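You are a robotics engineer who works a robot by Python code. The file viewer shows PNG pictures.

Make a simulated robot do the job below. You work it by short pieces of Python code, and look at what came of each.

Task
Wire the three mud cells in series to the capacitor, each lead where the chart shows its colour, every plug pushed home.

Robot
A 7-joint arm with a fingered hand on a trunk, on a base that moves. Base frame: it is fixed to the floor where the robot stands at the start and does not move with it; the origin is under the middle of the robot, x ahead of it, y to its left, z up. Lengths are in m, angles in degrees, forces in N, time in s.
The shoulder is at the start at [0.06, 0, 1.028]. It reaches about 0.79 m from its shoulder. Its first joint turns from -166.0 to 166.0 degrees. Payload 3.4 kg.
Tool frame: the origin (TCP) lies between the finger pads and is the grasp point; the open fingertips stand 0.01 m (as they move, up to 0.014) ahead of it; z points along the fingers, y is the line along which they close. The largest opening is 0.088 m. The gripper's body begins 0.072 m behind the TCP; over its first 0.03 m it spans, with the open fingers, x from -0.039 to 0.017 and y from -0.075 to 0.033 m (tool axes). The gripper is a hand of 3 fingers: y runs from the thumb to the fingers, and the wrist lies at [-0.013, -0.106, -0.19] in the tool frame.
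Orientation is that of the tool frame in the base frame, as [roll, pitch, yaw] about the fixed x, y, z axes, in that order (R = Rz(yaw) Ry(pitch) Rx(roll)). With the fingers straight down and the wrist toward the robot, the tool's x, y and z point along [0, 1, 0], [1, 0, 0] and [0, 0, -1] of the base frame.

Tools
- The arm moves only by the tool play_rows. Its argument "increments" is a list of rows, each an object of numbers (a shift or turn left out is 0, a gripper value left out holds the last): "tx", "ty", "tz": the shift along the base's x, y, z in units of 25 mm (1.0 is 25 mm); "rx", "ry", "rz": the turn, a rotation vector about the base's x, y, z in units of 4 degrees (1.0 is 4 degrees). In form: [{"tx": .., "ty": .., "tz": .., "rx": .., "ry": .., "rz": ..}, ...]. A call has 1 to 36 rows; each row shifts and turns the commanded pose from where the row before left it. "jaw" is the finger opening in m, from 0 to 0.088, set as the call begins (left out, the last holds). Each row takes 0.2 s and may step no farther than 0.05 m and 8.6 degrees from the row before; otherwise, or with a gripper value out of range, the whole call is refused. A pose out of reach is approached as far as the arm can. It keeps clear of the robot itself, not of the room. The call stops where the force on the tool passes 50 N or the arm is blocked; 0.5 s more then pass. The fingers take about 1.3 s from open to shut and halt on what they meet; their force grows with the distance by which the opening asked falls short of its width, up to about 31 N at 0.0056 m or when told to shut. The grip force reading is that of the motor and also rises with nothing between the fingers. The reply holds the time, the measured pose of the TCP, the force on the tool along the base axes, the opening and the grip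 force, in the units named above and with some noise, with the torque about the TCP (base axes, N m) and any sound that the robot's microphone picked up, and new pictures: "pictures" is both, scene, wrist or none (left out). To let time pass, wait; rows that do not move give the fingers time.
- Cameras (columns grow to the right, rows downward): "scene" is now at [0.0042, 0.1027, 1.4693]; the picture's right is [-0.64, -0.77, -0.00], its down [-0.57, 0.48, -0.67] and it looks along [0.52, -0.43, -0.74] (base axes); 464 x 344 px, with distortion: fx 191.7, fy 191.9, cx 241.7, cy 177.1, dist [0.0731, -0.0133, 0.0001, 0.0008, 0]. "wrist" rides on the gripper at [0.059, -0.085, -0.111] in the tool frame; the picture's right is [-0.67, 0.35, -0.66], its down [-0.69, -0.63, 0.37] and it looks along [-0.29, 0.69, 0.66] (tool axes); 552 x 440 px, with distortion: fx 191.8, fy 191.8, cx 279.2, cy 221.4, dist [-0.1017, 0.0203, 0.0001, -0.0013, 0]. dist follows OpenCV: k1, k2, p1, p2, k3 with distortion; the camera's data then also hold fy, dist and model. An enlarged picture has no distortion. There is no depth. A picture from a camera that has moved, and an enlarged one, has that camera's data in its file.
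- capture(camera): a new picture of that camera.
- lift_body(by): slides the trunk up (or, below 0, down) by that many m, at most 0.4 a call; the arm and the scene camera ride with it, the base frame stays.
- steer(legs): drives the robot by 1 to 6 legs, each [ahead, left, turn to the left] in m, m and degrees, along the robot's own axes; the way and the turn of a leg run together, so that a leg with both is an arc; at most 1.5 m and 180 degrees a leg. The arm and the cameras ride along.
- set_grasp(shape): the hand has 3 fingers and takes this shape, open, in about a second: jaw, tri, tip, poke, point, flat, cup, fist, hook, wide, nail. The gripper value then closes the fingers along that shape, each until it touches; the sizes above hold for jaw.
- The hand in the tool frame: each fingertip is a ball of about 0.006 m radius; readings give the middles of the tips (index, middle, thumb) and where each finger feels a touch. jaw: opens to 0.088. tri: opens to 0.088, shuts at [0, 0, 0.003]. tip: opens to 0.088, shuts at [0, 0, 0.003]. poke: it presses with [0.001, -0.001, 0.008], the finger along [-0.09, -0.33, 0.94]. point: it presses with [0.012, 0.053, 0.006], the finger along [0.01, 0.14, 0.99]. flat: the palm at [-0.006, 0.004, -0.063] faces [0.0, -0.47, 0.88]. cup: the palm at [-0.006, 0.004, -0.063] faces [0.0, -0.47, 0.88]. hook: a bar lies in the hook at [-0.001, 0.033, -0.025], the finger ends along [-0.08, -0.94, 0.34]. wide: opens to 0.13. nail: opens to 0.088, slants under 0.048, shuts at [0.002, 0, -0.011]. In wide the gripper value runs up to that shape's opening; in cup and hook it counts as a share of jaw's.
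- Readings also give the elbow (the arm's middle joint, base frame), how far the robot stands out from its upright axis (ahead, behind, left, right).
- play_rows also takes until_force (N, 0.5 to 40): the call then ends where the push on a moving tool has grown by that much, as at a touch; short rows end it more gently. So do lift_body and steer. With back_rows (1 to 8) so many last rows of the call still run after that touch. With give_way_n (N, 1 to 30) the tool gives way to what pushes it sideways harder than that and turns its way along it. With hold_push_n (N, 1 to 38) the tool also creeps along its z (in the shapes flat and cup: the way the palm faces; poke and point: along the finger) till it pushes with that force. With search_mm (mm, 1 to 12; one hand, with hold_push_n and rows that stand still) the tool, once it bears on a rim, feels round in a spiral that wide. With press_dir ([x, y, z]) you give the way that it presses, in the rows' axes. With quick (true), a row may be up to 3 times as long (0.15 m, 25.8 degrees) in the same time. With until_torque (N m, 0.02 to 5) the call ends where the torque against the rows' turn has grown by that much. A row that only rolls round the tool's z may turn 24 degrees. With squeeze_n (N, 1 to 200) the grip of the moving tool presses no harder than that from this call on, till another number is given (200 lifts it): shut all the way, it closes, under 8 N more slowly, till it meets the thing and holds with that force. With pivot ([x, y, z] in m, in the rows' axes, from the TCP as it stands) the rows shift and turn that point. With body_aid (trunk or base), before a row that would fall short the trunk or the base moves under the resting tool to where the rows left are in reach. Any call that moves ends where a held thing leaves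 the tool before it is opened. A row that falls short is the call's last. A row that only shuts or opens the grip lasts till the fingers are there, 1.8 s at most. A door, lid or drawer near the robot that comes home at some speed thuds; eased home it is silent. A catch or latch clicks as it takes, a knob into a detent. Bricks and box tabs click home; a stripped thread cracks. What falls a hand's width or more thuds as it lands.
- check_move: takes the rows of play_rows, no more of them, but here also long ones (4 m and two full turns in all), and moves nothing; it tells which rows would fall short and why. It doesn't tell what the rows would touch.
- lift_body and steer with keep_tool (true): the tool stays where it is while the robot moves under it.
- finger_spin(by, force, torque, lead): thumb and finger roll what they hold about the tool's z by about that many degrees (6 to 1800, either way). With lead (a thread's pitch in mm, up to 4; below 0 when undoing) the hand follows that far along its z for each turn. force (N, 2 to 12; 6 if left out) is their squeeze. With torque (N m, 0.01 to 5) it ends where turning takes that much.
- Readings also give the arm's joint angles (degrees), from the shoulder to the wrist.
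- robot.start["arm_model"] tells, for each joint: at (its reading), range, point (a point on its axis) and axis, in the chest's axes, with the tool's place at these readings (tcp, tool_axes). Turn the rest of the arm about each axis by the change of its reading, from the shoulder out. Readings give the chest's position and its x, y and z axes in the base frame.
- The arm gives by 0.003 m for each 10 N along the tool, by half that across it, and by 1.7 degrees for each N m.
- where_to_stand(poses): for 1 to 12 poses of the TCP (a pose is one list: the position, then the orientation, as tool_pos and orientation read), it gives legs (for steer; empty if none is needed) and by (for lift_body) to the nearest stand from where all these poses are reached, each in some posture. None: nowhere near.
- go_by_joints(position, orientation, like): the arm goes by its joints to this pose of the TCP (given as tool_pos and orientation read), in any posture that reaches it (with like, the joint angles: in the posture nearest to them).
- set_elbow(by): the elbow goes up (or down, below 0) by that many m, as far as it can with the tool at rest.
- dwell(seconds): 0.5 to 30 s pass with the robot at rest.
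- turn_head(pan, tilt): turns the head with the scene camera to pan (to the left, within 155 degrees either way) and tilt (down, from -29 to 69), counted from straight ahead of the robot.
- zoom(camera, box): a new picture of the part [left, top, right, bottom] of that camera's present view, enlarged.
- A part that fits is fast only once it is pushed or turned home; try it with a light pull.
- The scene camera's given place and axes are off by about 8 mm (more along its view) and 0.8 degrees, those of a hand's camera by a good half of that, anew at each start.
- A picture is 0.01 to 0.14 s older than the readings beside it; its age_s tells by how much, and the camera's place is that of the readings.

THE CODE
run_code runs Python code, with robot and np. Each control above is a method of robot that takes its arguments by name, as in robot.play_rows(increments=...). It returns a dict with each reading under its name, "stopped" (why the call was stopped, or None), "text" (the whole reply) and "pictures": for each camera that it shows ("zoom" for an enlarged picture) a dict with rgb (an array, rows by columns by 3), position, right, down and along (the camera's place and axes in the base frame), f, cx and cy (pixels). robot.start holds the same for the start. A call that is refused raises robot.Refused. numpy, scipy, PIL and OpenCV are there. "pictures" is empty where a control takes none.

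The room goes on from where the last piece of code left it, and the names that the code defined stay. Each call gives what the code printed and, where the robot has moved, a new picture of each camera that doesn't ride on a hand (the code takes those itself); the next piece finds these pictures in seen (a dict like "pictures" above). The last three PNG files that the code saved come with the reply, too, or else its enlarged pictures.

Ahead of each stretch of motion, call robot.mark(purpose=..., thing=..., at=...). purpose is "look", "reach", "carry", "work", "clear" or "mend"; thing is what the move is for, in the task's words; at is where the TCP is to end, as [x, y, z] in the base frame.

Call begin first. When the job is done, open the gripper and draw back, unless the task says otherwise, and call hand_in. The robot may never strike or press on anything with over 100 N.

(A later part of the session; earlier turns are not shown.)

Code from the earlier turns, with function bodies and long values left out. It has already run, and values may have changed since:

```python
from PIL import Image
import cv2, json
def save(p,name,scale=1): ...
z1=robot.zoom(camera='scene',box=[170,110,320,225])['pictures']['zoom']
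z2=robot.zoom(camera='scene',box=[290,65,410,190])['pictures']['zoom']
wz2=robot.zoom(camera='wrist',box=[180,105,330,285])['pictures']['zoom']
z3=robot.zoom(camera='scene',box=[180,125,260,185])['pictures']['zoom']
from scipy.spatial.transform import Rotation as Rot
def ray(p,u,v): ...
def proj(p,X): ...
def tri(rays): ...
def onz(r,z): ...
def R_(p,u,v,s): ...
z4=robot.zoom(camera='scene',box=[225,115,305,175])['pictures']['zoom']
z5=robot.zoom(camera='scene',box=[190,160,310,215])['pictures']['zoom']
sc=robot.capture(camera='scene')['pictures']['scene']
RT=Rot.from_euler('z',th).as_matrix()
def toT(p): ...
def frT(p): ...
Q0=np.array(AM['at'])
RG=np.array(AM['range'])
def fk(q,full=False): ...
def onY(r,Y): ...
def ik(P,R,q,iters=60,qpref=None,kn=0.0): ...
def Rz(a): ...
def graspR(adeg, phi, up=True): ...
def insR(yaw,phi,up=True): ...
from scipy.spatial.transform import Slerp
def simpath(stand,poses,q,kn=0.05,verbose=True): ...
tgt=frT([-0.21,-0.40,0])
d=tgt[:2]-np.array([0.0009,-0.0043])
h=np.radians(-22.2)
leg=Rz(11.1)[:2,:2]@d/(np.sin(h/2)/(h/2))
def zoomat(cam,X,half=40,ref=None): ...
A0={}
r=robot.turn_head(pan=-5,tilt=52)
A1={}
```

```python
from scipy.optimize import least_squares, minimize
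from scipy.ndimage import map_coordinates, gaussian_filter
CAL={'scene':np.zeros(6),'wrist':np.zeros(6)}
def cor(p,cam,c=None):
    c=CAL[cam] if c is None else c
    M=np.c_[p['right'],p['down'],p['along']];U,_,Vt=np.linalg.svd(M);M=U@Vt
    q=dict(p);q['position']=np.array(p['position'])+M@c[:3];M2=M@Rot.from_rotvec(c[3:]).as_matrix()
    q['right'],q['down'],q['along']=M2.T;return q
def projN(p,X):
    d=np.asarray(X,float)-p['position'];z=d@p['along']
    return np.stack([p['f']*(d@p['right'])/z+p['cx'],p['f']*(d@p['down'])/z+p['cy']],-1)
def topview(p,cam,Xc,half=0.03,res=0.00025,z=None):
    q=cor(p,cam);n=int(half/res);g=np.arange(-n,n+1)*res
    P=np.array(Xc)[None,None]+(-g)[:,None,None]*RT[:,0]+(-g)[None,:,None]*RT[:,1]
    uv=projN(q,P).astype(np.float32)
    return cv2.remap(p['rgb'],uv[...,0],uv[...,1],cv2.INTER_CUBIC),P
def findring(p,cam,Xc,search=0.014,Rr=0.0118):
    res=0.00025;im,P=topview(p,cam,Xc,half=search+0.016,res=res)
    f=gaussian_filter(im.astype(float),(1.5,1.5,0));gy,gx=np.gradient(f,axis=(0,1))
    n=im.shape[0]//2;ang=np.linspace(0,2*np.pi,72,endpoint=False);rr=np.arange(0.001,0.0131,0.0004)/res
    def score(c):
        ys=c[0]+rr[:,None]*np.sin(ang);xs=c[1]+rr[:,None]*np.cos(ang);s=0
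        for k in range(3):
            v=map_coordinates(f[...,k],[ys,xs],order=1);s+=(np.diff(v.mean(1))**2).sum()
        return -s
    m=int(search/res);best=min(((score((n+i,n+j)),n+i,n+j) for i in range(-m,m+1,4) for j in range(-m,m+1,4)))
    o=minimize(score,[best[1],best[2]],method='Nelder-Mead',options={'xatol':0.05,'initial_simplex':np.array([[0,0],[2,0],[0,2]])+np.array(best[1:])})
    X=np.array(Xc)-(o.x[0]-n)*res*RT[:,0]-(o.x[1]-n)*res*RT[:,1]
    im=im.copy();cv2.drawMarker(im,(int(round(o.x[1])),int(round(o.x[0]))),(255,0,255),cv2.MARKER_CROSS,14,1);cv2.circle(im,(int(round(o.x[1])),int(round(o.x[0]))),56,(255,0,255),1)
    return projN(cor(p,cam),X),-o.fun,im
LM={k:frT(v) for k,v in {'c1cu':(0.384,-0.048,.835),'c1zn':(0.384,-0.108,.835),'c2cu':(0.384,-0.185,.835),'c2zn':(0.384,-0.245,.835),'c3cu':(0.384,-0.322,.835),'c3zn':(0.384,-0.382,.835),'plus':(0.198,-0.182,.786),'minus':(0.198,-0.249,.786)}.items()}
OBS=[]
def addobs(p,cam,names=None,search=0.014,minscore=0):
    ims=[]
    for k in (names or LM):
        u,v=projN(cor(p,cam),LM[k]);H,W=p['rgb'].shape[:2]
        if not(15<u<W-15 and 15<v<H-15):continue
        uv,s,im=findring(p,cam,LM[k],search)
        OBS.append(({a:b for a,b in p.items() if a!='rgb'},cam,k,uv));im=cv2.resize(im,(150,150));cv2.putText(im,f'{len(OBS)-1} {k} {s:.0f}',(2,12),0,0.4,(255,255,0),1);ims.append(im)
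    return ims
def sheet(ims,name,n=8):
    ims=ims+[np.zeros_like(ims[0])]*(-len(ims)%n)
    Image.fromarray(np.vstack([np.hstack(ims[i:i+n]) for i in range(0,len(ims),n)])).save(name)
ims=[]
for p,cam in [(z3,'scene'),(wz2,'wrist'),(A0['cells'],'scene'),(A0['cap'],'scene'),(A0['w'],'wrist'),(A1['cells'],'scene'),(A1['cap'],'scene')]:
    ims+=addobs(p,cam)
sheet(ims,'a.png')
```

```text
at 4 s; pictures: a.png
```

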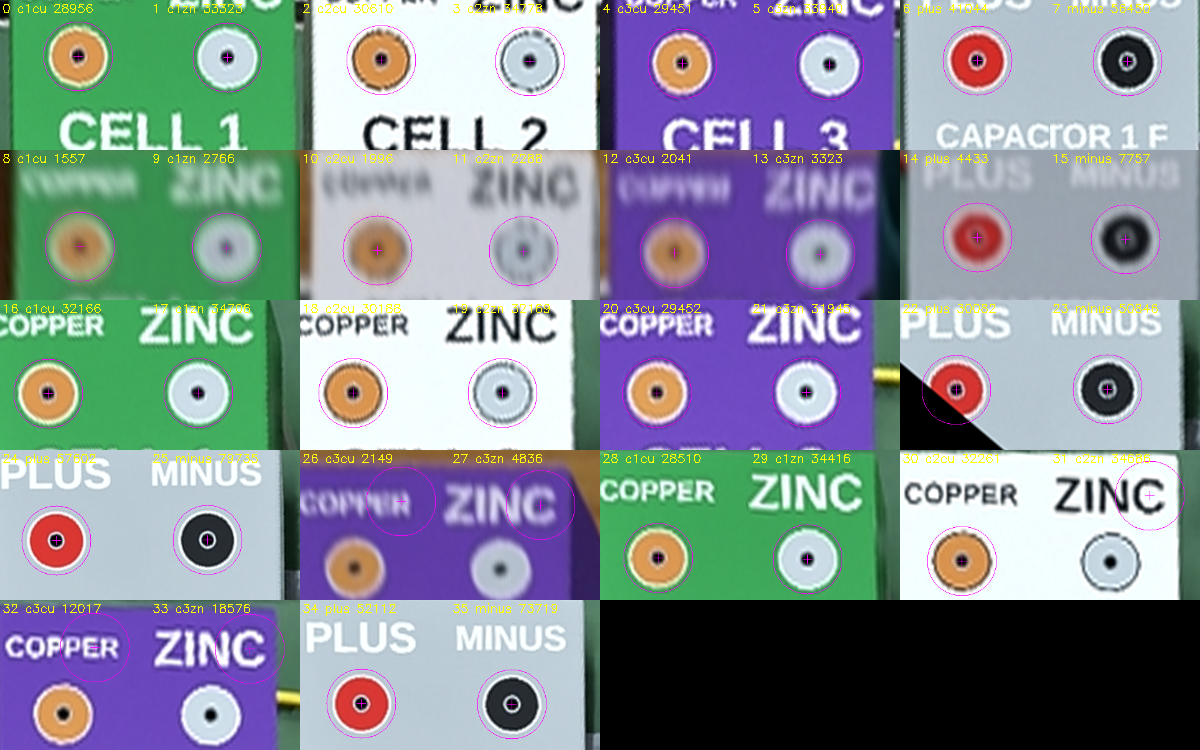

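```python
OBS=[o for i,o in enumerate(OBS) if i not in(22,26,27,31,32,33)]
def bundle(obs=None,sp=0.0007,sr=0.0012,verbose=True):
    obs=obs or OBS
    names=list(LM);keys=[]
    for p,cam,k,uv in obs:
        key=(cam,tuple(np.round(p['position'],4)),tuple(np.round(p['along'],4)))
        keys.append(key)
    uk=list(dict.fromkeys(keys));idx=[uk.index(k) for k in keys]
    x0=np.r_[CAL['scene'],CAL['wrist'],np.concatenate([LM[k] for k in names]),np.zeros(6*len(uk))]
    nl=12+3*len(names)
    def res(x,detail=False):
        c={'scene':x[:6],'wrist':x[6:12]};L=dict(zip(names,x[12:nl].reshape(-1,3)));D=x[nl:].reshape(-1,6);out=[]
        for (p,cam,k,uv),i in zip(obs,idx):
            q=cor(p,cam,c[cam]+D[i]);out+=list((projN(q,L[k])-uv)/p['f']/(0.0005 if cam=='scene' else 0.001))
        if detail:return np.array(out).reshape(-1,2),D
        out+=list(x[:3]/0.007)+list(x[3:6]/0.012)+list(x[6:9]/0.004)+list(x[9:12]/0.007)
        out+=list((D/np.r_[[sp]*3,[sr]*3]).ravel())
        cz=[L[k][2] for k in names[:6]];out+=list((np.array(cz)-np.mean(cz))/0.0002)+[(L['plus'][2]-L['minus'][2])/0.0002]
        return np.array(out)
    s=least_squares(res,x0,x_scale=0.001)
    CAL['scene']=s.x[:6];CAL['wrist']=s.x[6:12]
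    for k,v in zip(names,s.x[12:nl].reshape(-1,3)):LM[k]=v
    sd=np.sqrt(np.diag(np.linalg.inv(s.jac.T@s.jac)))
    rr,D=res(s.x,True)
    if verbose:
        print('cost',2*s.cost,'n',len(obs),'worst',np.argsort(-np.abs(rr).max(1))[:3],np.sort(-np.abs(rr).max(1))[:3]);print(CAL,'sd',sd[:12])
        for i,k in enumerate(names):print(k,toT(LM[k]),sd[12+3*i:15+3*i])
        print(np.round(D*1000,1))
bundle()
ims=addobs(A0['w'],'wrist',search=0.006)+addobs(A1['cells'],'scene',['c2zn','c3cu','c3zn'],search=0.006);sheet(ims,'a.png')
bundle()
```

```text
cost 10.43366150129495 n 30 worst [14 13 12] [-0.4775 -0.4142 -0.281 ]
{'scene': array([-0.0038,  0.0011,  0.0113, -0.0071,  0.0184, -0.0033]), 'wrist': array([-0.0011,  0.0005, -0.0064,  0.0016,  0.0011, -0.0023])} sd [0.003  0.0038 0.0037 0.0036 0.0036 0.0039 0.0032 0.0029 0.003  0.0046
 0.0049 0.0036]
c1cu [ 0.341  -0.0646  0.8548] [0.0044 0.0037 0.0053]
c1zn [ 0.3409 -0.1207  0.8548] [0.0043 0.0037 0.0053]
c2cu [ 0.3407 -0.1948  0.8548] [0.0042 0.0036 0.0053]
c2zn [ 0.3405 -0.251   0.8548] [0.0042 0.0037 0.0053]
c3cu [ 0.3404 -0.325   0.8548] [0.0041 0.0037 0.0053]
c3zn [ 0.3402 -0.3811  0.8548] [0.0041 0.0038 0.0053]
plus [ 0.1703 -0.1905  0.8046] [0.0035 0.0032 0.0049]
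minus [ 0.1701 -0.2546  0.8046] [0.0034 0.0031 0.0049]
[[ 0.1  0.1 -0.  -0.1  0.1 -0.2]
 [-0.   0.  -0.2  0.   0.  -0.1]
 [-0.2  0.1  0.1 -0.3 -0.2  0.2]
 [ 0.1 -0.2  0.   0.4  0.2 -0. ]]
cost 11.64947199496647 n 35 worst [14 13 12] [-0.5366 -0.4661 -0.3193]
{'scene': array([-0.0039,  0.0015,  0.0121, -0.0081,  0.019 , -0.0026]), 'wrist': array([-0.0008,  0.0003, -0.0064,  0.0006, -0.0011, -0.0006])} sd [0.0027 0.0037 0.0036 0.0033 0.0034 0.0037 0.0031 0.0028 0.0029 0.0043
 0.0042 0.0031]
c1cu [ 0.3408 -0.0649  0.8534] [0.0041 0.0036 0.0044]
c1zn [ 0.3406 -0.121   0.8534] [0.004  0.0036 0.0044]
c2cu [ 0.3402 -0.1951  0.8534] [0.0039 0.0035 0.0044]
c2zn [ 0.34   -0.2513  0.8534] [0.0038 0.0035 0.0044]
c3cu [ 0.3397 -0.3253  0.8534] [0.0038 0.0034 0.0044]
c3zn [ 0.3395 -0.3814  0.8534] [0.0037 0.0034 0.0044]
plus [ 0.1697 -0.1907  0.8035] [0.0033 0.003  0.0042]
minus [ 0.1695 -0.2547  0.8035] [0.0032 0.003  0.0042]
[[ 0.   0.  -0.1  0.  -0.  -0.2]
 [-0.2  0.2 -0.1 -0.3 -0.2 -0.3]
 [-0.1  0.2  0.1 -0.5  0.1  0.1]
 [ 0.  -0.2  0.   0.4  0.1  0. ]
 [ 0.1 -0.2 -0.1  0.3  0.2  0.3]]
at 4 s; pictures: a.png
```

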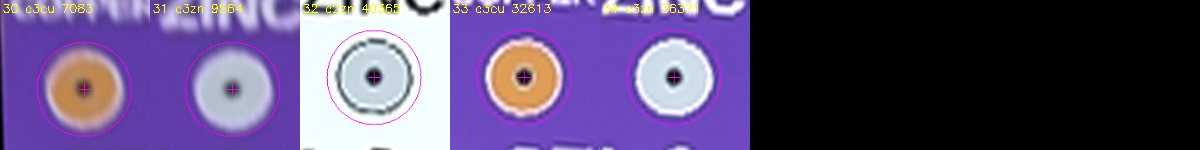

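```python
def RS(p,u,v,s=2):return R_(cor(p,'scene'),u,v,s)
def RW(p,u,v,s=1.6):return R_(cor(p,'wrist'),u,v,s)
def show(k,rs):
    X,e=tri(rs);print(k,toT(X),e);return X
show('redR tip',[RS(z4,578,447),RW(wz2,594,517),RW(A0['w'],298,376)])
show('redR bf',[RS(z4,549,454),RW(A0['w'],281,357)])
show('redR bb',[RS(z4,489,464),RW(A0['w'],248,323)])
show('redL tip',[RS(z3,141,540),RW(wz2,376,122),RS(A1['cells'],118,645)])
show('blkR tip',[RS(z5,840,257),RW(wz2,500,652),RW(A0['w'],143,538)])
show('blueR tip',[RS(z5,852,315),RW(wz2,452,662),RW(A0['w'],46,551)])
show('yR tip',[RS(z4,749,200),RS(A1['yR'],655,381)])
show('yR bf',[RS(z4,722,203),RS(A1['yR'],617,379)])
show('yR bb',[RS(z4,666,207),RS(A1['yR'],541,377)])
show('chart top',[RS(z2,135,135,1),RW(A0['w'],541,238)])
show('chart bot',[RS(z2,139,319,1),RW(A0['w'],159,653)])
show('c3 base FR',[RS(z4,357,428),RW(A0['w'],241,256),RS(A1['cells'],817,523)])
show('c3 lid FR',[RS(z4,371,268),RW(A0['w'],279,151),RS(A1['cells'],839,409)])
show('c3 lid BR',[RS(z4,307,168),RW(A0['w'],357,139),RS(A1['cells'],813,286)])
for k,uv in {'tip':(655,381),'bf':(617,379),'bb':(541,377),'sr':(518,375),'top':(580,362),'bot':(580,394)}.items():print(k,toT(onz(RS(A1['yR'],*uv),0.766)))
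print('yL tip',toT(onz(RS(A1['cells'],583,314),0.766)),'corner',toT(onz(RS(sc,484,554,2.5),0.76)))
```

```text
redR tip [ 0.2497 -0.4979  0.7641] [0.5, 1.0, 0.9]
redR bf [ 0.2487 -0.4828  0.7652] [0.2, 0.2]
redR bb [ 0.2503 -0.4531  0.7649] [0.3, 0.3]
redL tip [ 0.2521 -0.0515  0.7638] [1.2, 1.6, 0.5]
blkR tip [ 0.0671 -0.5407  0.7627] [0.4, 0.9, 0.6]
blueR tip [ 0.0223 -0.5229  0.7636] [0.9, 1.2, 0.5]
yR tip [ 0.4007 -0.6676  0.7656] [0.2, 0.2]
yR bf [ 0.4038 -0.6533  0.7647] [0.0, 0.0]
yR bb [ 0.4045 -0.6206  0.7684] [0.4, 0.4]
chart top [ 0.1713 -0.5978  1.0223] [0.8, 0.8]
chart bot [ 0.0195 -0.5965  0.7634] [0.9, 0.9]
c3 base FR [ 0.2973 -0.4059  0.7608] [0.1, 1.0, 1.0]
c3 lid FR [ 0.2974 -0.4061  0.8527] [0.9, 0.8, 0.4]
c3 lid BR [ 0.3792 -0.4066  0.8521] [0.9, 0.4, 1.1]
tip [ 0.4003 -0.6675  0.766 ]
bf [ 0.4026 -0.6525  0.766 ]
bb [ 0.4063 -0.6223  0.766 ]
sr [ 0.4082 -0.6133  0.766 ]
top [ 0.4129 -0.6405  0.766 ]
bot [ 0.396  -0.6352  0.766 ]
yL tip [ 0.4497 -0.2954  0.766 ] corner [-0.0217 -0.0138  0.76  ]
at 4 s; pictures: none, as the robot has not moved
```

```python
from scipy.interpolate import CubicSpline, PchipInterpolator
from scipy.spatial.transform import RotationSpline
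ST={'r':r}
def pose(r=None):
    r=r or ST['r'];return np.array(r['tool_pos']),Rot.from_euler('xyz',r['orientation'],degrees=True).as_matrix()
def poseT(r=None):
    p,R=pose(r);return toT(p),RT.T@R
def mkrows(wps,v=0.042,w=7.5,start=None,ease=True):
    p0,R0_=start or poseT()
    P=[p0]+[np.array(a,float) for a,b in wps];Rs=[R0_]
    for a,b in wps:Rs.append(Rs[-1] if b is None else b)
    ts=[0]
    for i in range(1,len(P)):
        ts.append(ts[-1]+max(np.linalg.norm(P[i]-P[i-1])/v,np.degrees(Rot.from_matrix(Rs[i]@Rs[i-1].T).magnitude())/w,1e-3))
    ts=np.array(ts);cs=PchipInterpolator(ts,np.array(P));rs=RotationSpline(ts,Rot.from_matrix(Rs))
    n=max(1,int(np.ceil(ts[-1]+(1.5 if ease and ts[-1]>1.5 else 0))))
    while True:
        wgt=np.ones(n)
        if ease and n>=3: wgt[0]=wgt[-1]=0.4
        if ease and n>=7: wgt[1]=wgt[-2]=0.8
        s=np.r_[0,np.cumsum(wgt)]/wgt.sum()*ts[-1];pp=cs(s);rr=rs(s)
        dp=np.diff(pp,axis=0)@RT.T;dr=(rr[1:]*rr[:-1].inv()).as_rotvec(degrees=True)@RT.T
        if np.linalg.norm(dp,axis=1).max()<0.0495 and np.linalg.norm(dr,axis=1).max()<8.5:break
        n+=1
    rows=[dict(zip(('tx','ty','tz','rx','ry','rz'),[round(float(x),5) for x in np.r_[a/0.025,b/4]])) for a,b in zip(dp,dr)]
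    return rows,pp,rr
def brief(r):
    p,R=poseT(r)
    print('t',r['t'],'stop',r['stopped'],'TCP_T',p,'F_T',np.round(RT.T@np.array(r['wrist_force']),1),'tq',r['ft_torque'],'w',r['width'],'gf',r['grip_force'])
    print(' q',r['joint angles'],'elbowT',np.round(toT(r['elbow']),3),'chest z',r['chest position'][2],'tips',r['fingertips'])
    known=('t:','tool_pos','orientation','wrist_force:','ft_torque','width','grip_force','shape','fingertips','joint angles','elbow','trunk travel','robot x','stands out','chest','head pan')
    for l in r['text'].split('\n'):
        if l and not l.startswith(known):print(' >',l)
def play(rows,**k):
    r=robot.play_rows(increments=rows,**k);ST['r']=r;brief(r);return r
def go(wps,v=0.042,w=7.5,ease=True,**k):
    rows,_,_=mkrows(wps,v,w,ease=ease);return play(rows,**k)
def chk(wps,**k):
    rows,_,_=mkrows(wps,**k);print(len(rows),robot.check_move(increments=rows)['text'])
def mark(purpose,thing,atT):robot.mark(purpose=purpose,thing=thing,at=[float(x) for x in frT(atT)])
PHI=15
Rg=graspR(-97,PHI)
wps=[((0.05,-0.55,1.12),graspR(-93,5)),((0.26,-0.53,1.02),graspR(-96,12))]
chk(wps+[((0.39,-0.61,0.89),Rg),((0.405,-0.632,0.77),Rg)])
mark('reach','yellow lead, right plug',(0.405,-0.632,0.768))
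r=go(wps,jaw=0.036)
w1=robot.capture(camera='wrist')['pictures']['wrist'];save(w1,'a.png',1.6)
```

```text
21 would fall short: row 6 (row 6: joint 3, 6 at its end (1 is at the shoulder); short by 0.024 m and 1.0 degrees; another posture of the arm reaches the last pose; with body_aid the robot looks for a place from which the rows are in reach)
fingertips at the last pose, as now bent (base frame): [[0.63, -0.764, 0.767], [0.624, -0.776, 0.77], [0.541, -0.72, 0.769]]
t 7.3 stop None TCP_T [ 0.0066 -0.5747  1.1186] F_T [0.4 0.1 0.1] tq [-0.04, -0.01, 0.01] w 0.0345 gf 0.1
 q [-33.9, 56.0, -146.7, 123.7, 66.7, 115.0, -103.1] elbowT [ 0.026 -0.305  1.196] chest z 1.0291 tips [[0.0053, 0.0235, 0.003], [-0.0095, 0.025, 0.0039], [-0.0002, -0.0252, 0.0028]]
 > out of reach, approached as far as the arm can: row 6 (row 6: joint 3, 6 at its end (1 is at the shoulder); short by 0.012 m and 0.0 degrees)
 > joints allow a turn about the tool's z of: [0.0, -80.0]
at 7 s; pictures: scene, a.png
```

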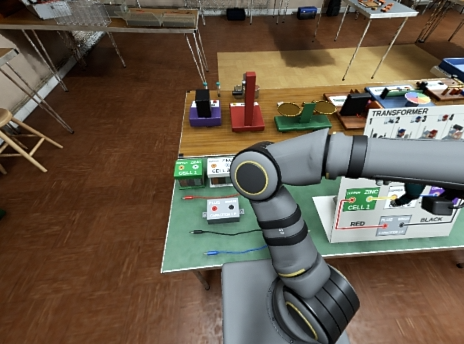

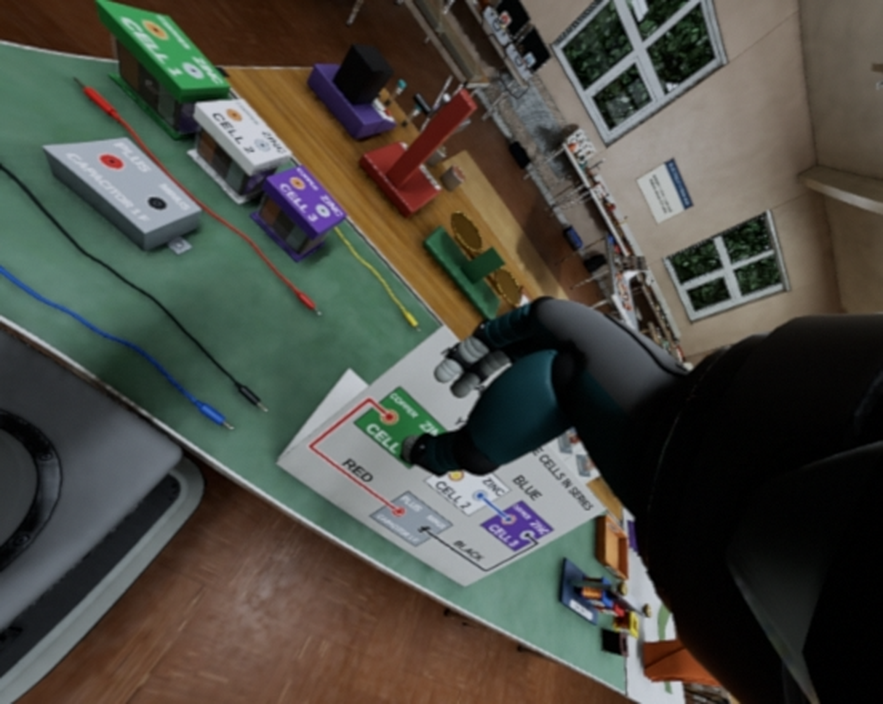

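```python
def chest(r=None):
    r=r or ST['r'];M=np.array(r['chest axes']).T;U,_,Vt=np.linalg.svd(M);return toT(r['chest position']),RT.T@(U@Vt)
C,Rc=chest();print(C,Rc)
qn=np.array(r['joint angles']);p,Rr=fk(qn);print(Rc@p+C,poseT()[0], Rot.from_matrix(Rc@Rr@poseT()[1].T).as_rotvec(degrees=True))
qs=np.array([-8.9,-28.9,-85.5,92.4,7.4,81.6,-78.8]);p,Rr=fk(qs)
rows,pp,rr=mkrows(wps,start=(Rc@p+C,Rc@Rr))
def track(q,pp,rr,kp=0,qp=None,W=np.ones(7),sub=4,C=None,Rc=None):
    if C is None:C,Rc=chest()
    q=np.array(q,float);out=[]
    for i in range(1,len(pp)):
        sl=Slerp([0,1],rr[i-1:i+1])
        for s in np.linspace(0,1,sub+1)[1:]:
            P=Rc.T@(pp[i-1]+(pp[i]-pp[i-1])*s-C);R=Rc.T@sl(s).as_matrix()
            for it in range(3):
                p,Rr,pts,axs=fk(q,True);e=np.r_[P-p,0.25*Rot.from_matrix(R@Rr.T).as_rotvec()]
                J=np.vstack([np.cross(axs,p-pts).T,0.25*axs.T]);Wi=np.diag(1/W);Ji=Wi@J.T@np.linalg.inv(J@Wi@J.T+1e-5*np.eye(6));dq=Ji@e
                if kp and it==0:dq+=(np.eye(7)-Ji@J)@np.radians(qp-q)*kp/sub
                q=np.clip(q+np.degrees(dq),RG[:,0],RG[:,1])
        out.append(q.copy())
    return np.array(out)
for kp in(0,0.2,0.5,1.5):print(kp);print(np.round(track(qs,pp[:8],rr[:8],kp,Q0)[[1,3,5,6]]))
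```

```text
[-0.2151 -0.4025  1.0291] [[ 1.      0.0031 -0.0005]
 [-0.0031  1.      0.0005]
 [ 0.0005 -0.0005  1.    ]]
[ 0.0067 -0.5752  1.1206] [ 0.0066 -0.5747  1.1186] [-0.0049  0.0221  0.0675]
0
[[ 13. -30. -61. 104.   9.  78. -74.]
 [ 26. -41. -36. 118.   7.  74. -59.]
 [ 28. -44. -21. 125.   9.  68. -47.]
 [ 28. -42. -15. 125.  10.  64. -43.]]
0.2
[[ 11. -32. -62. 104.   7.  78. -73.]
 [ 21. -43. -38. 118.   4.  73. -56.]
 [ 20. -46. -24. 125.   3.  67. -42.]
 [ 18. -44. -20. 125.   3.  64. -36.]]
0.5
[[ 10. -33. -62. 104.   6.  78. -72.]
 [ 18. -45. -39. 118.   1.  73. -54.]
 [ 17. -48. -26. 125.   0.  67. -39.]
 [ 14. -45. -22. 125.  -0.  64. -33.]]
1.5
[[  9. -34. -62. 104.   4.  78. -70.]
 [ 16. -46. -40. 118.  -1.  73. -52.]
 [ 15. -48. -26. 125.  -1.  67. -38.]
 [ 12. -46. -23. 125.  -2.  64. -32.]]
at 7 s; pictures: none, as the robot has not moved
```

```python
def ikT(pT,R,q,**k):
    C,Rc=chest();return ik(Rc.T@(np.array(pT)-C),Rc.T@R,q,**k)
def fkT(q):
    C,Rc=chest();p,R,pts,axs=fk(q,True);return Rc@p+C,Rc@R,pts@Rc.T+C
tp=(0.33,-0.56,0.98)
qt,e=ikT(tp,Rg,[10,35,0,80,0,35,-15]);print(qt,e)
for s in np.linspace(0,1,9):
    p,R,pts=fkT(qn+(qt-qn)*s);print(np.round(p,3),'elbow',np.round(pts[3],2),'wrist',np.round(pts[5],2),'cam',np.round(p+R@[0.059,-0.085,-0.111],2))
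chk([((0.1,-0.53,1.10),graspR(-93,5)),((0.26,-0.53,1.02),graspR(-96,12)),((0.39,-0.61,0.89),Rg),((0.405,-0.632,0.77),Rg)])
rows,pp,rr=mkrows([((0.1,-0.53,1.10),graspR(-93,5)),((0.26,-0.53,1.02),graspR(-96,12)),((0.39,-0.61,0.89),Rg),((0.405,-0.632,0.77),Rg)])
Q=track(qn,pp,rr)
for q in Q[::2]:print(np.round(q),np.round(fkT(q)[2][3],2))
```

```text
[  7.051   15.8574  -9.7936 100.0853  -8.8663  25.5081  -7.0746] 2.2128754892647094e-07
[ 0.007 -0.575  1.121] elbow [ 0.02 -0.31  1.2 ] wrist [-0.1  -0.57  1.31] cam [-0.08 -0.51  1.23]
[-0.004 -0.606  1.06 ] elbow [ 0.02 -0.34  1.21] wrist [-0.06 -0.63  1.27] cam [-0.04 -0.55  1.2 ]
[-0.012 -0.626  1.007] elbow [ 0.02 -0.36  1.22] wrist [-0.02 -0.67  1.22] cam [-0.01 -0.59  1.15]
[-0.008 -0.64   0.962] elbow [ 0.02 -0.38  1.23] wrist [ 0.03 -0.69  1.17] cam [ 0.02 -0.6   1.11]
[ 0.016 -0.653  0.925] elbow [ 0.01 -0.4   1.24] wrist [ 0.08 -0.69  1.13] cam [ 0.06 -0.6   1.06]
[ 0.066 -0.66   0.9  ] elbow [-0.   -0.41  1.24] wrist [ 0.12 -0.66  1.11] cam [ 0.1  -0.59  1.03]
[ 0.142 -0.652  0.895] elbow [-0.02 -0.42  1.25] wrist [ 0.17 -0.62  1.11] cam [ 0.15 -0.57  1.02]
[ 0.236 -0.622  0.919] elbow [-0.03 -0.42  1.26] wrist [ 0.21 -0.57  1.13] cam [ 0.21 -0.52  1.03]
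[ 0.33 -0.56  0.98] elbow [-0.05 -0.42  1.27] wrist [ 0.23 -0.51  1.17] cam [ 0.26 -0.46  1.07]
16 every row is in reach
fingertips at the last pose, as now bent (base frame): [[0.607, -0.751, 0.766], [0.602, -0.764, 0.769], [0.563, -0.732, 0.768]]
[ -36.   59. -147.  125.   69.  115. -100.] [ 0.03 -0.29  1.19]
[ -43.   71. -143.  127.   79.  113.  -87.] [ 0.03 -0.26  1.14]
[ -45.   79. -133.  123.   91.  104.  -76.] [ 0.04 -0.24  1.1 ]
[ -46.   86. -123.  116.  101.   93.  -67.] [ 0.05 -0.24  1.07]
[ -41.   90. -115.  106.  108.   83.  -60.] [ 0.06 -0.26  1.04]
[ -30.   93. -107.   90.  115.   74.  -57.] [ 0.09 -0.3   1.03]
[ -24.   98. -102.   81.  120.   66.  -57.] [ 0.1  -0.33  1.  ]
[-20. 104. -96.  76. 126.  58. -58.] [ 0.1  -0.35  0.97]
at 7 s; pictures: scene
```

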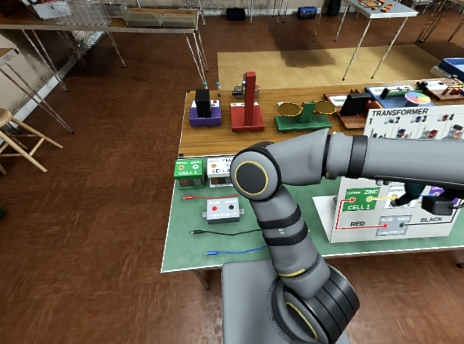

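```python
wps=[((0.1,-0.535,1.10),graspR(-93,5)),((0.26,-0.535,1.02),graspR(-96,12)),((0.36,-0.59,0.92),Rg)]
r=go(wps,jaw=0.036)
w2=robot.capture(camera='wrist')['pictures']['wrist'];save(w2,'a.png',1.6)
```

```text
t 10.4 stop None TCP_T [ 0.3601 -0.5897  0.9209] F_T [ 0.1 -0.1  0.7] tq [0.02, 0.01, -0.01] w 0.0344 gf 0.1
 q [-33.8, 80.0, -95.4, 93.0, 103.4, 62.9, -63.2] elbowT [ 0.078 -0.29   1.076] chest z 1.0286 tips [[0.0053, 0.0235, 0.003], [-0.0095, 0.025, 0.0039], [-0.0002, -0.0252, 0.0028]]
 > joints allow a turn about the tool's z of: [110.0, -80.0]
at 10 s; pictures: scene, a.png
```

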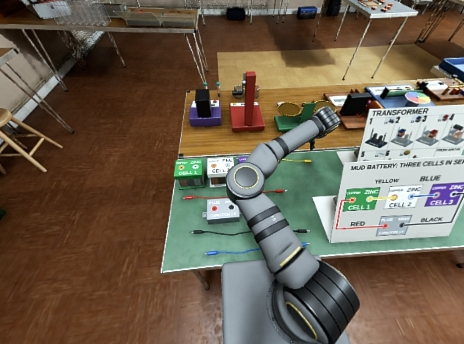

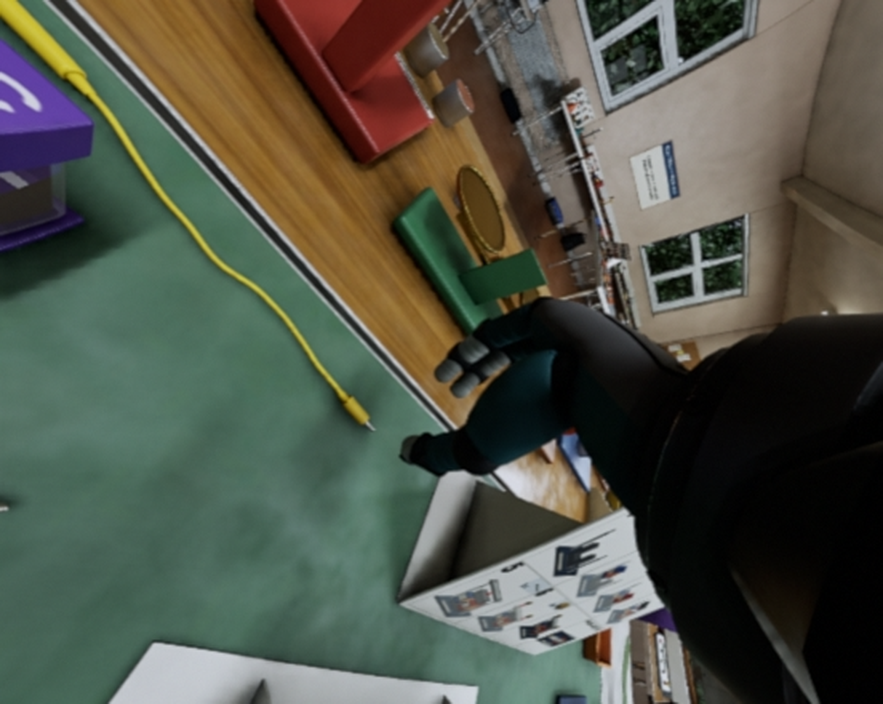

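```python
y1=zoomat('wrist',frT([0.405,-0.64,0.765]),46);save(y1,'a.png',1.6)
y2=zoomat('wrist',frT([0.25,-0.48,0.765]),46);save(y2,'b.png',1.6)
for k,X in {'tip':(0.4003,-0.6675,0.765),'bf':(0.4026,-0.6525,0.765),'bb':(0.4063,-0.6223,0.765)}.items():print(k,projN(cor(y1,'wrist'),frT(X))*1.6)
```

```text
tip [566.7708 446.0827]
bf [516.6575 387.5132]
bb [406.17   266.2681]
at 10 s; pictures: a.png, b.png
```

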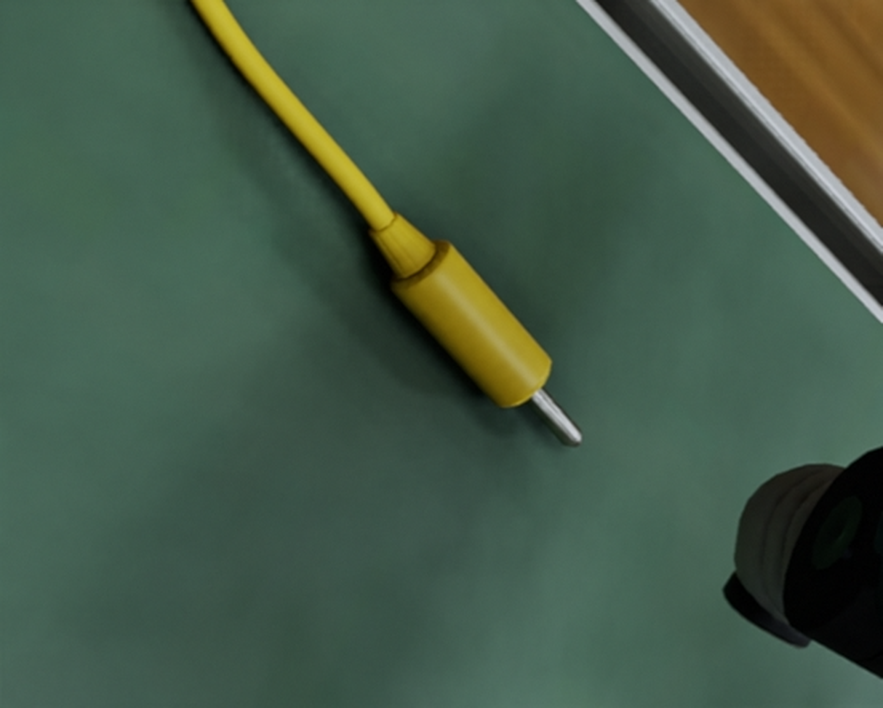

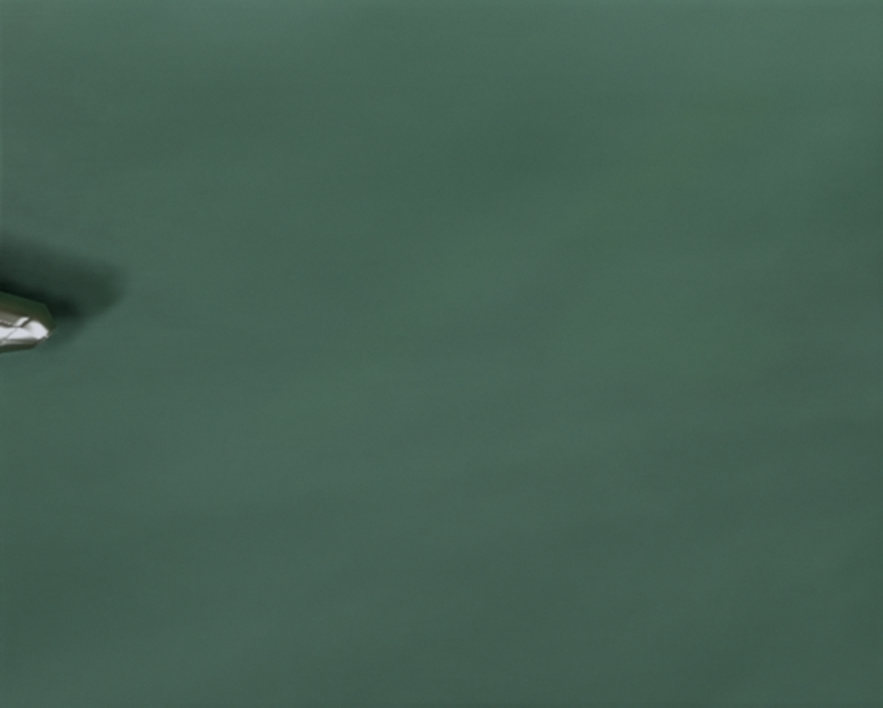

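```python
def man(p,cam,k,u,v,s,init=None):
    OBS.append(({a:b for a,b in p.items() if a!='rgb'},cam,k,np.array([(u+.5)/s-.5,(v+.5)/s-.5])))
    if k not in LM:LM[k]=frT(init)
SOCK=list(LM)[:8]
man(z4,'scene','yRtip',749,200,2,(0.4,-0.667,.765));man(A1['yR'],'scene','yRtip',655,381,2);man(y1,'wrist','yRtip',579,443,1.6)
man(z4,'scene','rRtip',578,447,2,(0.25,-0.498,.765));man(wz2,'wrist','rRtip',594,517,1.6);man(A0['w'],'wrist','rRtip',298,376,1.6);man(y2,'wrist','rRtip',50,330,1.6)
bundle()
print(toT(LM['yRtip']),toT(LM['rRtip']))
zz=LM['yRtip'][2]
for k,uv in {'tip':(579,443),'bf':(527,383),'bb':(421,264),'sr':(383,222),'bbL':(391,287),'bbR':(450,242)}.items():
    o,d=RW(y1,*uv);X=onz((o,d),zz);print(k,toT(X),np.linalg.norm(X-o))
print('dia',np.linalg.norm(np.cross(RW(y1,391,287)[1],RW(y1,450,242)[1])))
```

```text
cost 13.857451967410505 n 42 worst [39 35 14] [-0.4615 -0.378  -0.3646]
{'scene': array([-0.0028,  0.0018,  0.0123, -0.007 ,  0.0195, -0.0002]), 'wrist': array([-0.0005,  0.0003, -0.0078, -0.002 ,  0.0006,  0.0003])} sd [0.0025 0.0034 0.0031 0.003  0.0029 0.0028 0.0029 0.0026 0.0025 0.0024
 0.0029 0.0024]
c1cu [ 0.342  -0.0666  0.8536] [0.0028 0.0028 0.0036]
c1zn [ 0.3417 -0.1228  0.8536] [0.0027 0.0027 0.0036]
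c2cu [ 0.3411 -0.1969  0.8536] [0.0026 0.0026 0.0036]
c2zn [ 0.3408 -0.2531  0.8536] [0.0026 0.0026 0.0036]
c3cu [ 0.3403 -0.3272  0.8536] [0.0025 0.0025 0.0036]
c3zn [ 0.3399 -0.3833  0.8536] [0.0025 0.0025 0.0036]
plus [ 0.1705 -0.1921  0.8034] [0.0024 0.0024 0.0035]
minus [ 0.1702 -0.2562  0.8034] [0.0023 0.0023 0.0035]
yRtip [ 0.4015 -0.6702  0.7651] [0.0024 0.0035 0.0041]
rRtip [ 0.2502 -0.4999  0.764 ] [0.0023 0.0022 0.0034]
[[-0.1  0.  -0.1 -0.  -0.2 -0.2]
 [-0.2  0.2 -0.1 -0.3 -0.3 -0.3]
 [-0.1  0.2  0.2 -0.5  0.2  0.3]
 [ 0.2 -0.2  0.   0.4  0.2 -0.1]
 [ 0.3 -0.1  0.1  0.2  0.5  0.3]
 [-0.1 -0.  -0.2  0.  -0.1 -0. ]]
[ 0.4015 -0.6702  0.7651] [ 0.2502 -0.4999  0.764 ]
tip [ 0.4015 -0.6703  0.7651] 0.3321105874835759
bf [ 0.4038 -0.6546  0.7651] 0.3247152619674765
bb [ 0.4078 -0.6249  0.7651] 0.31231758373408874
sr [ 0.409  -0.615   0.7651] 0.3086623771010542
bbL [ 0.4013 -0.6225  0.7651] 0.3087074514305582
bbR [ 0.4142 -0.6275  0.7651] 0.316044980789728
dia 0.037497130613263395
at 10 s; pictures: none, as the robot has not moved
```

```python
def plugR(tipheading,pitch,up=True,phi=None):
    # tool orientation with the held plug's tip on this heading, pitched down by pitch degrees
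    return graspR(tipheading,(PHI if phi is None else phi)-pitch,up)
print(np.round(plugR(170,90)-insR(-10,PHI),6).any())
def sim(wps,q=None,start=None,step=2,**k):
    rows,pp,rr=mkrows(wps,start=start,**k);Q=track(np.array(ST['r']['joint angles']) if q is None else q,pp,rr)
    for i in list(range(0,len(Q)-1,step))+[len(Q)-1]:
        p,R,pts=fkT(Q[i]);print(i,np.round(Q[i]).astype(int),'tcp',np.round(p,2),'err',round(np.linalg.norm(p-pp[i+1])*1000),'el',np.round(pts[3],2),'wr',np.round(pts[5],2))
    return Q[-1]
def hv(a):return np.array([np.cos(np.radians(a)),np.sin(np.radians(a)),0])
hd=-97.7;bf=np.array([0.4038,-0.6546,0.765]);G=bf-0.021*hv(hd);Rg=plugR(hd,0)
c2=toT(LM['c2cu'])
plan=[(G+[0,0,0.04],Rg),(G,Rg),(G+[0,0.02,0.1],Rg),((0.40,-0.53,1.08),plugR(-125,0)),((0.28,-0.49,1.12),plugR(-160,0)),((0.16,-0.43,1.11),plugR(-185,0)),((0.22,-0.33,1.0),plugR(-188,45)),(c2+[-0.01,-0.01,0.07],plugR(-190,90))]
sim(plan,step=3);chk(plan,v=0.049,w=8.4) if len(mkrows(plan,v=0.049,w=8.4)[0])<=36 else None
```

```text
False
0 [-31  81 -94  91 105  61 -63] tcp [ 0.37 -0.6   0.91] err 0 el [ 0.08 -0.3   1.07] wr [ 0.27 -0.55  1.1 ]
3 [-20  90 -85  76 112  52 -62] tcp [ 0.41 -0.63  0.82] err 0 el [ 0.1  -0.35  1.03] wr [ 0.31 -0.58  1.  ]
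6 [-22  90 -85  77 112  52 -62] tcp [ 0.41 -0.62  0.82] err 0 el [ 0.1  -0.34  1.03] wr [ 0.31 -0.57  1.01]
9 [-27  81 -98  76  96  62 -45] tcp [ 0.41 -0.59  0.95] err 0 el [ 0.09 -0.32  1.08] wr [ 0.31 -0.53  1.13]
12 [ -27   75 -111   60   80   77  -14] tcp [ 0.4  -0.54  1.06] err 0 el [ 0.08 -0.32  1.11] wr [ 0.33 -0.46  1.25]
15 [ -26   73 -119   51   71   90    8] tcp [ 0.37 -0.51  1.1 ] err 0 el [ 0.08 -0.32  1.12] wr [ 0.33 -0.41  1.29]
18 [ -37   77 -128   66   61  101   15] tcp [ 0.29 -0.49  1.12] err 0 el [ 0.06 -0.28  1.11] wr [ 0.28 -0.38  1.31]
21 [ -49   86 -137   87   46  114   18] tcp [ 0.17 -0.45  1.11] err 0 el [ 0.04 -0.23  1.07] wr [ 0.22 -0.34  1.3 ]
24 [ -59   90 -136   95   46  115   38] tcp [ 0.17 -0.4   1.09] err 1 el [ 0.   -0.19  1.05] wr [ 0.19 -0.3   1.28]
27 [ -71  108 -137  110   65  108   58] tcp [ 0.2  -0.35  1.03] err 0 el [-0.05 -0.17  0.97] wr [ 0.15 -0.24  1.21]
30 [ -89  118 -125  116   73   89   87] tcp [ 0.24 -0.3   0.98] err 4 el [-0.12 -0.16  0.92] wr [ 0.12 -0.18  1.12]
33 [ -98  118 -110  105   64   70  122] tcp [ 0.29 -0.25  0.95] err 2 el [-0.15 -0.17  0.92] wr [ 0.14 -0.12  1.03]
36 [ -92  118 -106   86   50   65  151] tcp [ 0.33 -0.21  0.93] err 2 el [-0.13 -0.17  0.91] wr [ 0.17 -0.07  0.96]
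at 10 s; pictures: none, as the robot has not moved
```

```python
def swivel(q):
    p,R,pts=fkT(q);S,E,W=pts[1],pts[3],pts[5];n=(W-S)/np.linalg.norm(W-S);up=np.array([0,0,1.])-n*n[2];up/=np.linalg.norm(up);rt=np.cross(n,up)
    return np.degrees(np.arctan2((E-S)@rt,(E-S)@up))
def ik_sw(pT,R,sw,q):
    def f(x):
        p,Rr,_=fkT(x);return np.r_[(p-pT)*100,Rot.from_matrix(R@Rr.T).as_rotvec()*25,((swivel(x)-sw+180)%360-180)*0.1]
    s=least_squares(f,q);return (s.x+180)%360-180,s.cost
def scan(pT,R,sws=(-60,-30,0,30,60)):
    for sw in sws:
        for q5 in (-90,90,180,0):
            q,c=ik_sw(np.array(pT,float),R,sw,np.array([sw*0.5,40,sw,90,q5,50,0.]))
            if c<1e-4 and q[3]>14:break
        if q[5]<0:q[4]=(q[4]+360)%360-180;q[5]*=-1;q[6]=(q[6]+360)%360-180
        print(sw,np.round(q).astype(int),'c',round(c,3),'el',np.round(fkT(q)[2][3],2))
for n,(p,R) in {'grasp':(G,Rg),'land':((0.16,-0.43,1.11),plugR(-185,0)),'land30':((0.16,-0.43,1.11),plugR(-185,30)),'ins-10':(c2+[0,0,0.03],insR(-10,PHI)),'ins20':(c2+[0,0,0.03],insR(20,PHI)),'tail':((0.19,-0.37,0.768),plugR(-137,0)),'c1zn':(toT(LM['c1zn'])+[0,0,0.03],insR(10,PHI))}.items():print(n);scan(p,R)
print(swivel(np.array(r['joint angles'])))
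```

```text
grasp
-60 [-13  78 -61  73  99  34 -70] c 0.0 el [ 0.11 -0.37  1.06]
-30 [  0  64 -33  73  71  17 -67] c 0.0 el [ 0.09 -0.42  1.12]
0 [ 21  59   0  73 -22   9   1] c 0.0 el [ 0.07 -0.49  1.13]
30 [ 42  64  33  73 -83  23  38] c 0.0 el [ 0.04 -0.56  1.12]
60 [  56   78   61   73 -106   39   36] c 0.0 el [ 0.02 -0.6   1.06]
land
-60 [ -77   46 -105   90    5   99   60] c 0.0 el [-0.08 -0.23  1.21]
-30 [-82  24 -89  90 -14 100  79] c 0.0 el [-0.1  -0.3   1.27]
0 [-11   4   1  90 -33 108  98] c 0.0 el [-0.1  -0.39  1.29]
30 [ 58  24  89  90 -49 121 114] c 0.0 el [-0.07 -0.47  1.27]
60 [ 53  46 105  90 -64 137 127] c 0.0 el [-0.02 -0.53  1.21]
land30
-60 [-106   50 -125  112    8   75   77] c 0.0 el [-0.18 -0.21  1.21]
-30 [-131   29 -131  112  -17   77  101] c 0.0 el [-0.2  -0.31  1.27]
0 [-18 -16   0 112 -39  88 121] c 0.0 el [-0.19 -0.41  1.29]
30 [-84 -29 -49 112 -57 105 136] c 0.0 el [-0.14 -0.51  1.27]
60 [-110  -50  -55  112  -73  126  146] c 0.0 el [-0.06 -0.57  1.21]
ins-10
-60 [ -83   80  -59   78  -21   58 -164] c 0.0 el [-0.09 -0.15  1.06]
-30 [ -68   66  -32   78  -53   68 -148] c 0.0 el [-0.04 -0.18  1.11]
0 [ -46   60    0   78  -79   84 -141] c 0.0 el [ 0.01 -0.23  1.13]
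30 [ -24   66   32   78 -104  101 -141] c 0.0 el [ 0.07 -0.28  1.11]
60 [ -10   80   59   78 -131  116 -150] c 0.0 el [ 0.1  -0.33  1.06]
ins20
-60 [ -93   74  -60  110  -78   22 -116] c 0.0 el [-0.14 -0.15  1.09]
-30 [ -73   54  -37  110  -99   45 -115] c 0.0 el [-0.07 -0.19  1.16]
0 [ -41   45    0  110 -114   66 -122] c 0.0 el [ 0.01 -0.27  1.19]
30 [  -8   54   37  110 -131   85 -135] c 0.0 el [ 0.07 -0.35  1.16]
60 [  11   74   60  110 -152   99 -152] c 0.0 el [ 0.1  -0.42  1.09]
tail
-60 [-85  68 -66 123  39  32  43] c 0.0 el [-0.1  -0.16  1.11]
-30 [-66  45 -44 123 -22  28  92] c 0.0 el [-0.05 -0.23  1.2 ]
0 [-25  34   0 123 -64  45 122] c 0.0 el [ 0.   -0.33  1.23]
30 [ 17  45  44 123 -86  68 129] c 0.0 el [ 0.05 -0.44  1.2 ]
60 [  36   68   66  123 -104   92  127] c 0.0 el [ 0.06 -0.52  1.11]
c1zn
-60 [ -90   79  -59   84  -31   41 -159] c 0.0 el [-0.12 -0.14  1.06]
-30 [ -74   63  -33   84  -66   55 -143] c 0.0 el [-0.07 -0.17  1.12]
0 [ -50   57    0   84  -92   73 -139] c 0.0 el [-0.   -0.22  1.14]
30 [ -27   63   33   84 -115   91 -143] c 0.0 el [ 0.06 -0.28  1.12]
60 [ -11   79   59   84 -140  106 -154] c 0.0 el [ 0.1  -0.33  1.06]
-85.56861008581727
at 10 s; pictures: none, as the robot has not moved
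```

```python
r=go([(G+[-0.008,0.008,0.07],Rg),(G+[0,0,0.016],Rg)],jaw=0.034)
g1=zoomat('wrist',frT(G),46);save(g1,'a.png',1.6)
for k,X in {'tip':bf+0.016*hv(hd),'bf':bf,'bb':bf-0.03*hv(hd)}.items():print(k,projN(cor(g1,'wrist'),frT(X))*1.6)
p,R=pose()
for t in r['fingertips']:print('tip',projN(cor(g1,'wrist'),p+R@t)*1.6)
```

```text
t 12.1 stop None TCP_T [ 0.4079 -0.6327  0.7796] F_T [-0.1 -1.1  0. ] tq [0.0, -0.03, 0.01] w 0.0339 gf 0.0
 q [-19.0, 92.2, -82.6, 73.9, 113.8, 49.1, -63.2] elbowT [ 0.102 -0.351  1.006] chest z 1.0224 tips [[0.0053, 0.0235, 0.003], [-0.0088, 0.0228, 0.0042], [-0.0001, -0.0247, 0.0031]]
 > joints allow a turn about the tool's z of: [80.0, -50.0]
tip [647.6848 575.736 ]
bf [570.6486 473.2157]
bb [407.8215 256.5245]
tip [615.0568  86.961 ]
tip [700.134  191.6497]
tip [445.6055 535.3939]
at 12 s; pictures: scene, a.png
```

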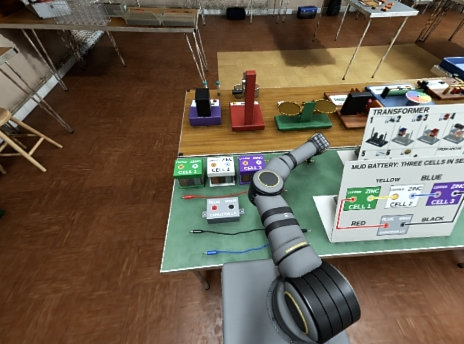

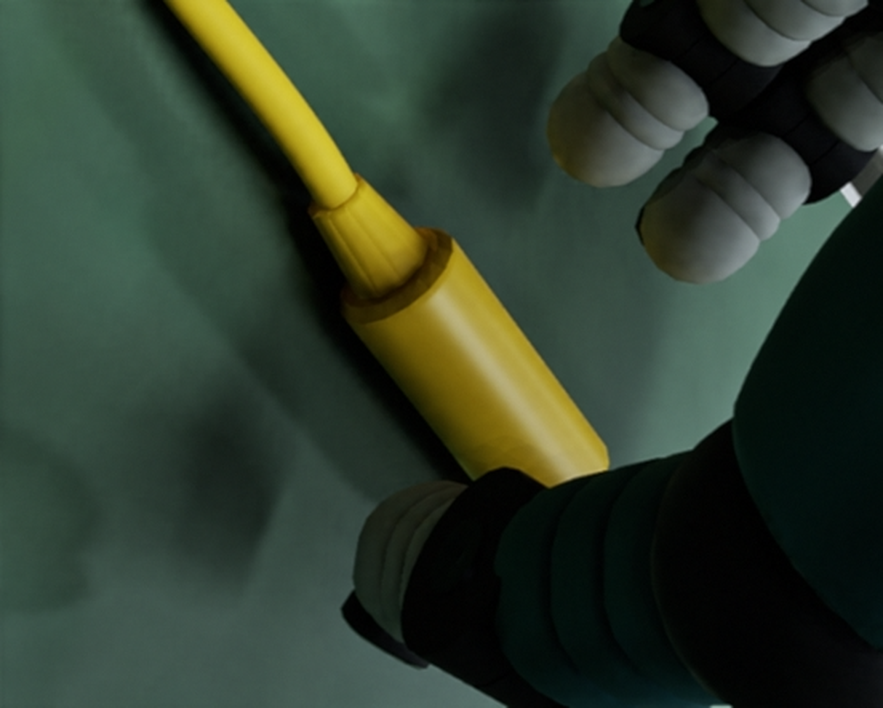

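```python
TIPOBS=[]
def tipobs(p,rr_,i,u,v,s=1.6):
    P,R=pose(rr_);TIPOBS.append(({a:b for a,b in p.items() if a!='rgb'},P+R@rr_['fingertips'][i],np.array([(u+.5)/s-.5,(v+.5)/s-.5])))
def bundle(obs=None,sp=0.0005,sr=0.001,verbose=True):
    obs=obs or OBS
    names=list(LM);keys=[]
    for p,cam,k,uv in obs:
        keys.append((cam,tuple(np.round(p['position'],4)),tuple(np.round(p['along'],4))))
    uk=list(dict.fromkeys(keys));idx=[uk.index(k) for k in keys]
    x0=np.r_[CAL['scene'],CAL['wrist'],np.concatenate([LM[k] for k in names]),np.zeros(6*len(uk))]
    nl=12+3*len(names)
    def res(x,detail=False):
        c={'scene':x[:6],'wrist':x[6:12]};L=dict(zip(names,x[12:nl].reshape(-1,3)));D=x[nl:].reshape(-1,6);out=[];cache={}
        for (p,cam,k,uv),i in zip(obs,idx):
            if i not in cache:cache[i]=cor(p,cam,c[cam]+D[i])
            q=dict(cache[i]);q.update(f=p['f'],cx=p['cx'],cy=p['cy']);out+=list((projN(q,L[k])-uv)/p['f']/(0.0005 if cam=='scene' else 0.001))
        for p,X,uv in TIPOBS:out+=list((projN(cor(p,'wrist',c['wrist']),X)-uv)/p['f']/0.005)
        if detail:return np.array(out).reshape(-1,2),D
        out+=list(x[:3]/0.007)+list(x[3:6]/0.012)+list(x[6:9]/0.004)+list(x[9:12]/0.007)
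        out+=list((D/np.r_[[sp]*3,[sr]*3]).ravel())
        cz=[L[k][2] for k in names[:6]];out+=list((np.array(cz)-np.mean(cz))/0.0002)+[(L['plus'][2]-L['minus'][2])/0.0002]
        return np.array(out)
    s=least_squares(res,x0,x_scale=0.001)
    CAL['scene']=s.x[:6];CAL['wrist']=s.x[6:12]
    for k,v in zip(names,s.x[12:nl].reshape(-1,3)):LM[k]=v
    sd=np.sqrt(np.diag(np.linalg.inv(s.jac.T@s.jac)))
    rr,D=res(s.x,True)
    if verbose:
        print('cost',round(2*s.cost,1),'n',len(obs),'worst',np.argsort(-np.abs(rr).max(1))[:4],np.sort(-np.abs(rr).max(1))[:4],'Dmax',np.abs(D).max(0));print(CAL,'sd',sd[:12])
        for i,k in enumerate(names):print(k,toT(LM[k]),sd[12+3*i:15+3*i])
tipobs(g1,r,0,605,130);tipobs(g1,r,1,698,225)
man(y1,'wrist','yRbb',421,264,1.6,(0.4078,-0.625,.765));man(g1,'wrist','yRbb',398,276,1.6)
man(y1,'wrist','yRsr',383,222,1.6,(0.409,-0.615,.765));man(g1,'wrist','yRsr',335,193,1.6);man(A1['yR'],'scene','yRsr',518,375,2)
bundle()
```

```text
cost 23.9 n 47 worst [46 35 47 40] [-0.9587 -0.8181 -0.7326 -0.7119] Dmax [0.0003 0.0004 0.0002 0.0006 0.0005 0.0002]
{'scene': array([-0.0048,  0.0011,  0.0113, -0.0077,  0.0187, -0.0026]), 'wrist': array([ 0.0006, -0.0037, -0.0088, -0.0041, -0.0021, -0.0017])} sd [0.0019 0.0024 0.0021 0.0026 0.0023 0.0024 0.0007 0.0007 0.002  0.0018
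 0.0019 0.0019]
c1cu [ 0.3418 -0.0637  0.854 ] [0.0019 0.0017 0.002 ]
c1zn [ 0.3416 -0.1199  0.854 ] [0.0018 0.0017 0.002 ]
c2cu [ 0.3412 -0.1941  0.854 ] [0.0017 0.0017 0.002 ]
c2zn [ 0.341  -0.2503  0.854 ] [0.0016 0.0017 0.002 ]
c3cu [ 0.3408 -0.3244  0.854 ] [0.0015 0.0017 0.002 ]
c3zn [ 0.3405 -0.3805  0.854 ] [0.0014 0.0017 0.002 ]
plus [ 0.1703 -0.1897  0.8044] [0.0016 0.0015 0.002 ]
minus [ 0.1701 -0.2537  0.8044] [0.0015 0.0015 0.002 ]
yRtip [ 0.4025 -0.6676  0.7661] [0.0011 0.0026 0.0024]
rRtip [ 0.251  -0.4974  0.7646] [0.001  0.0015 0.0018]
yRbb [ 0.4084 -0.6224  0.7665] [0.0012 0.0027 0.0028]
yRsr [ 0.4103 -0.6128  0.7658] [0.0013 0.0027 0.0029]
at 12 s; pictures: none, as the robot has not moved
```

```python
G=np.array([0.4075,-0.6313,0.766])
r=go([(G+[0,0,0.008],Rg),(G+[0,0,-0.002],Rg)],v=0.003,ease=False,until_force=2.0)
```

```text
t 13.8 stop stopped in row 6: the force on the tool changed by as much as was asked; the commanded pose now lies on the row's line, as far along as the tool got TCP_T [ 0.4069 -0.6328  0.7729] F_T [0.8 0.3 2.8] tq [-0.05, -0.07, 0.03] w 0.0319 gf 0.0
 q [-19.5, 92.6, -81.5, 74.4, 115.0, 47.5, -63.8] elbowT [ 0.101 -0.35   1.006] chest z 1.0224 tips [[0.0054, 0.0233, 0.0041], [-0.0088, 0.0228, 0.0042], [-0.0001, -0.0247, 0.0031]]
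 > touch: [[0.0077, 0.0242, 0.0112], -, -]
 > joints allow a turn about the tool's z of: [80.0, -50.0]
 > stopped in row 6: the force on the tool changed by as much as was asked; the commanded pose now lies on the row's line, as far along as the tool got
at 14 s; pictures: scene
```

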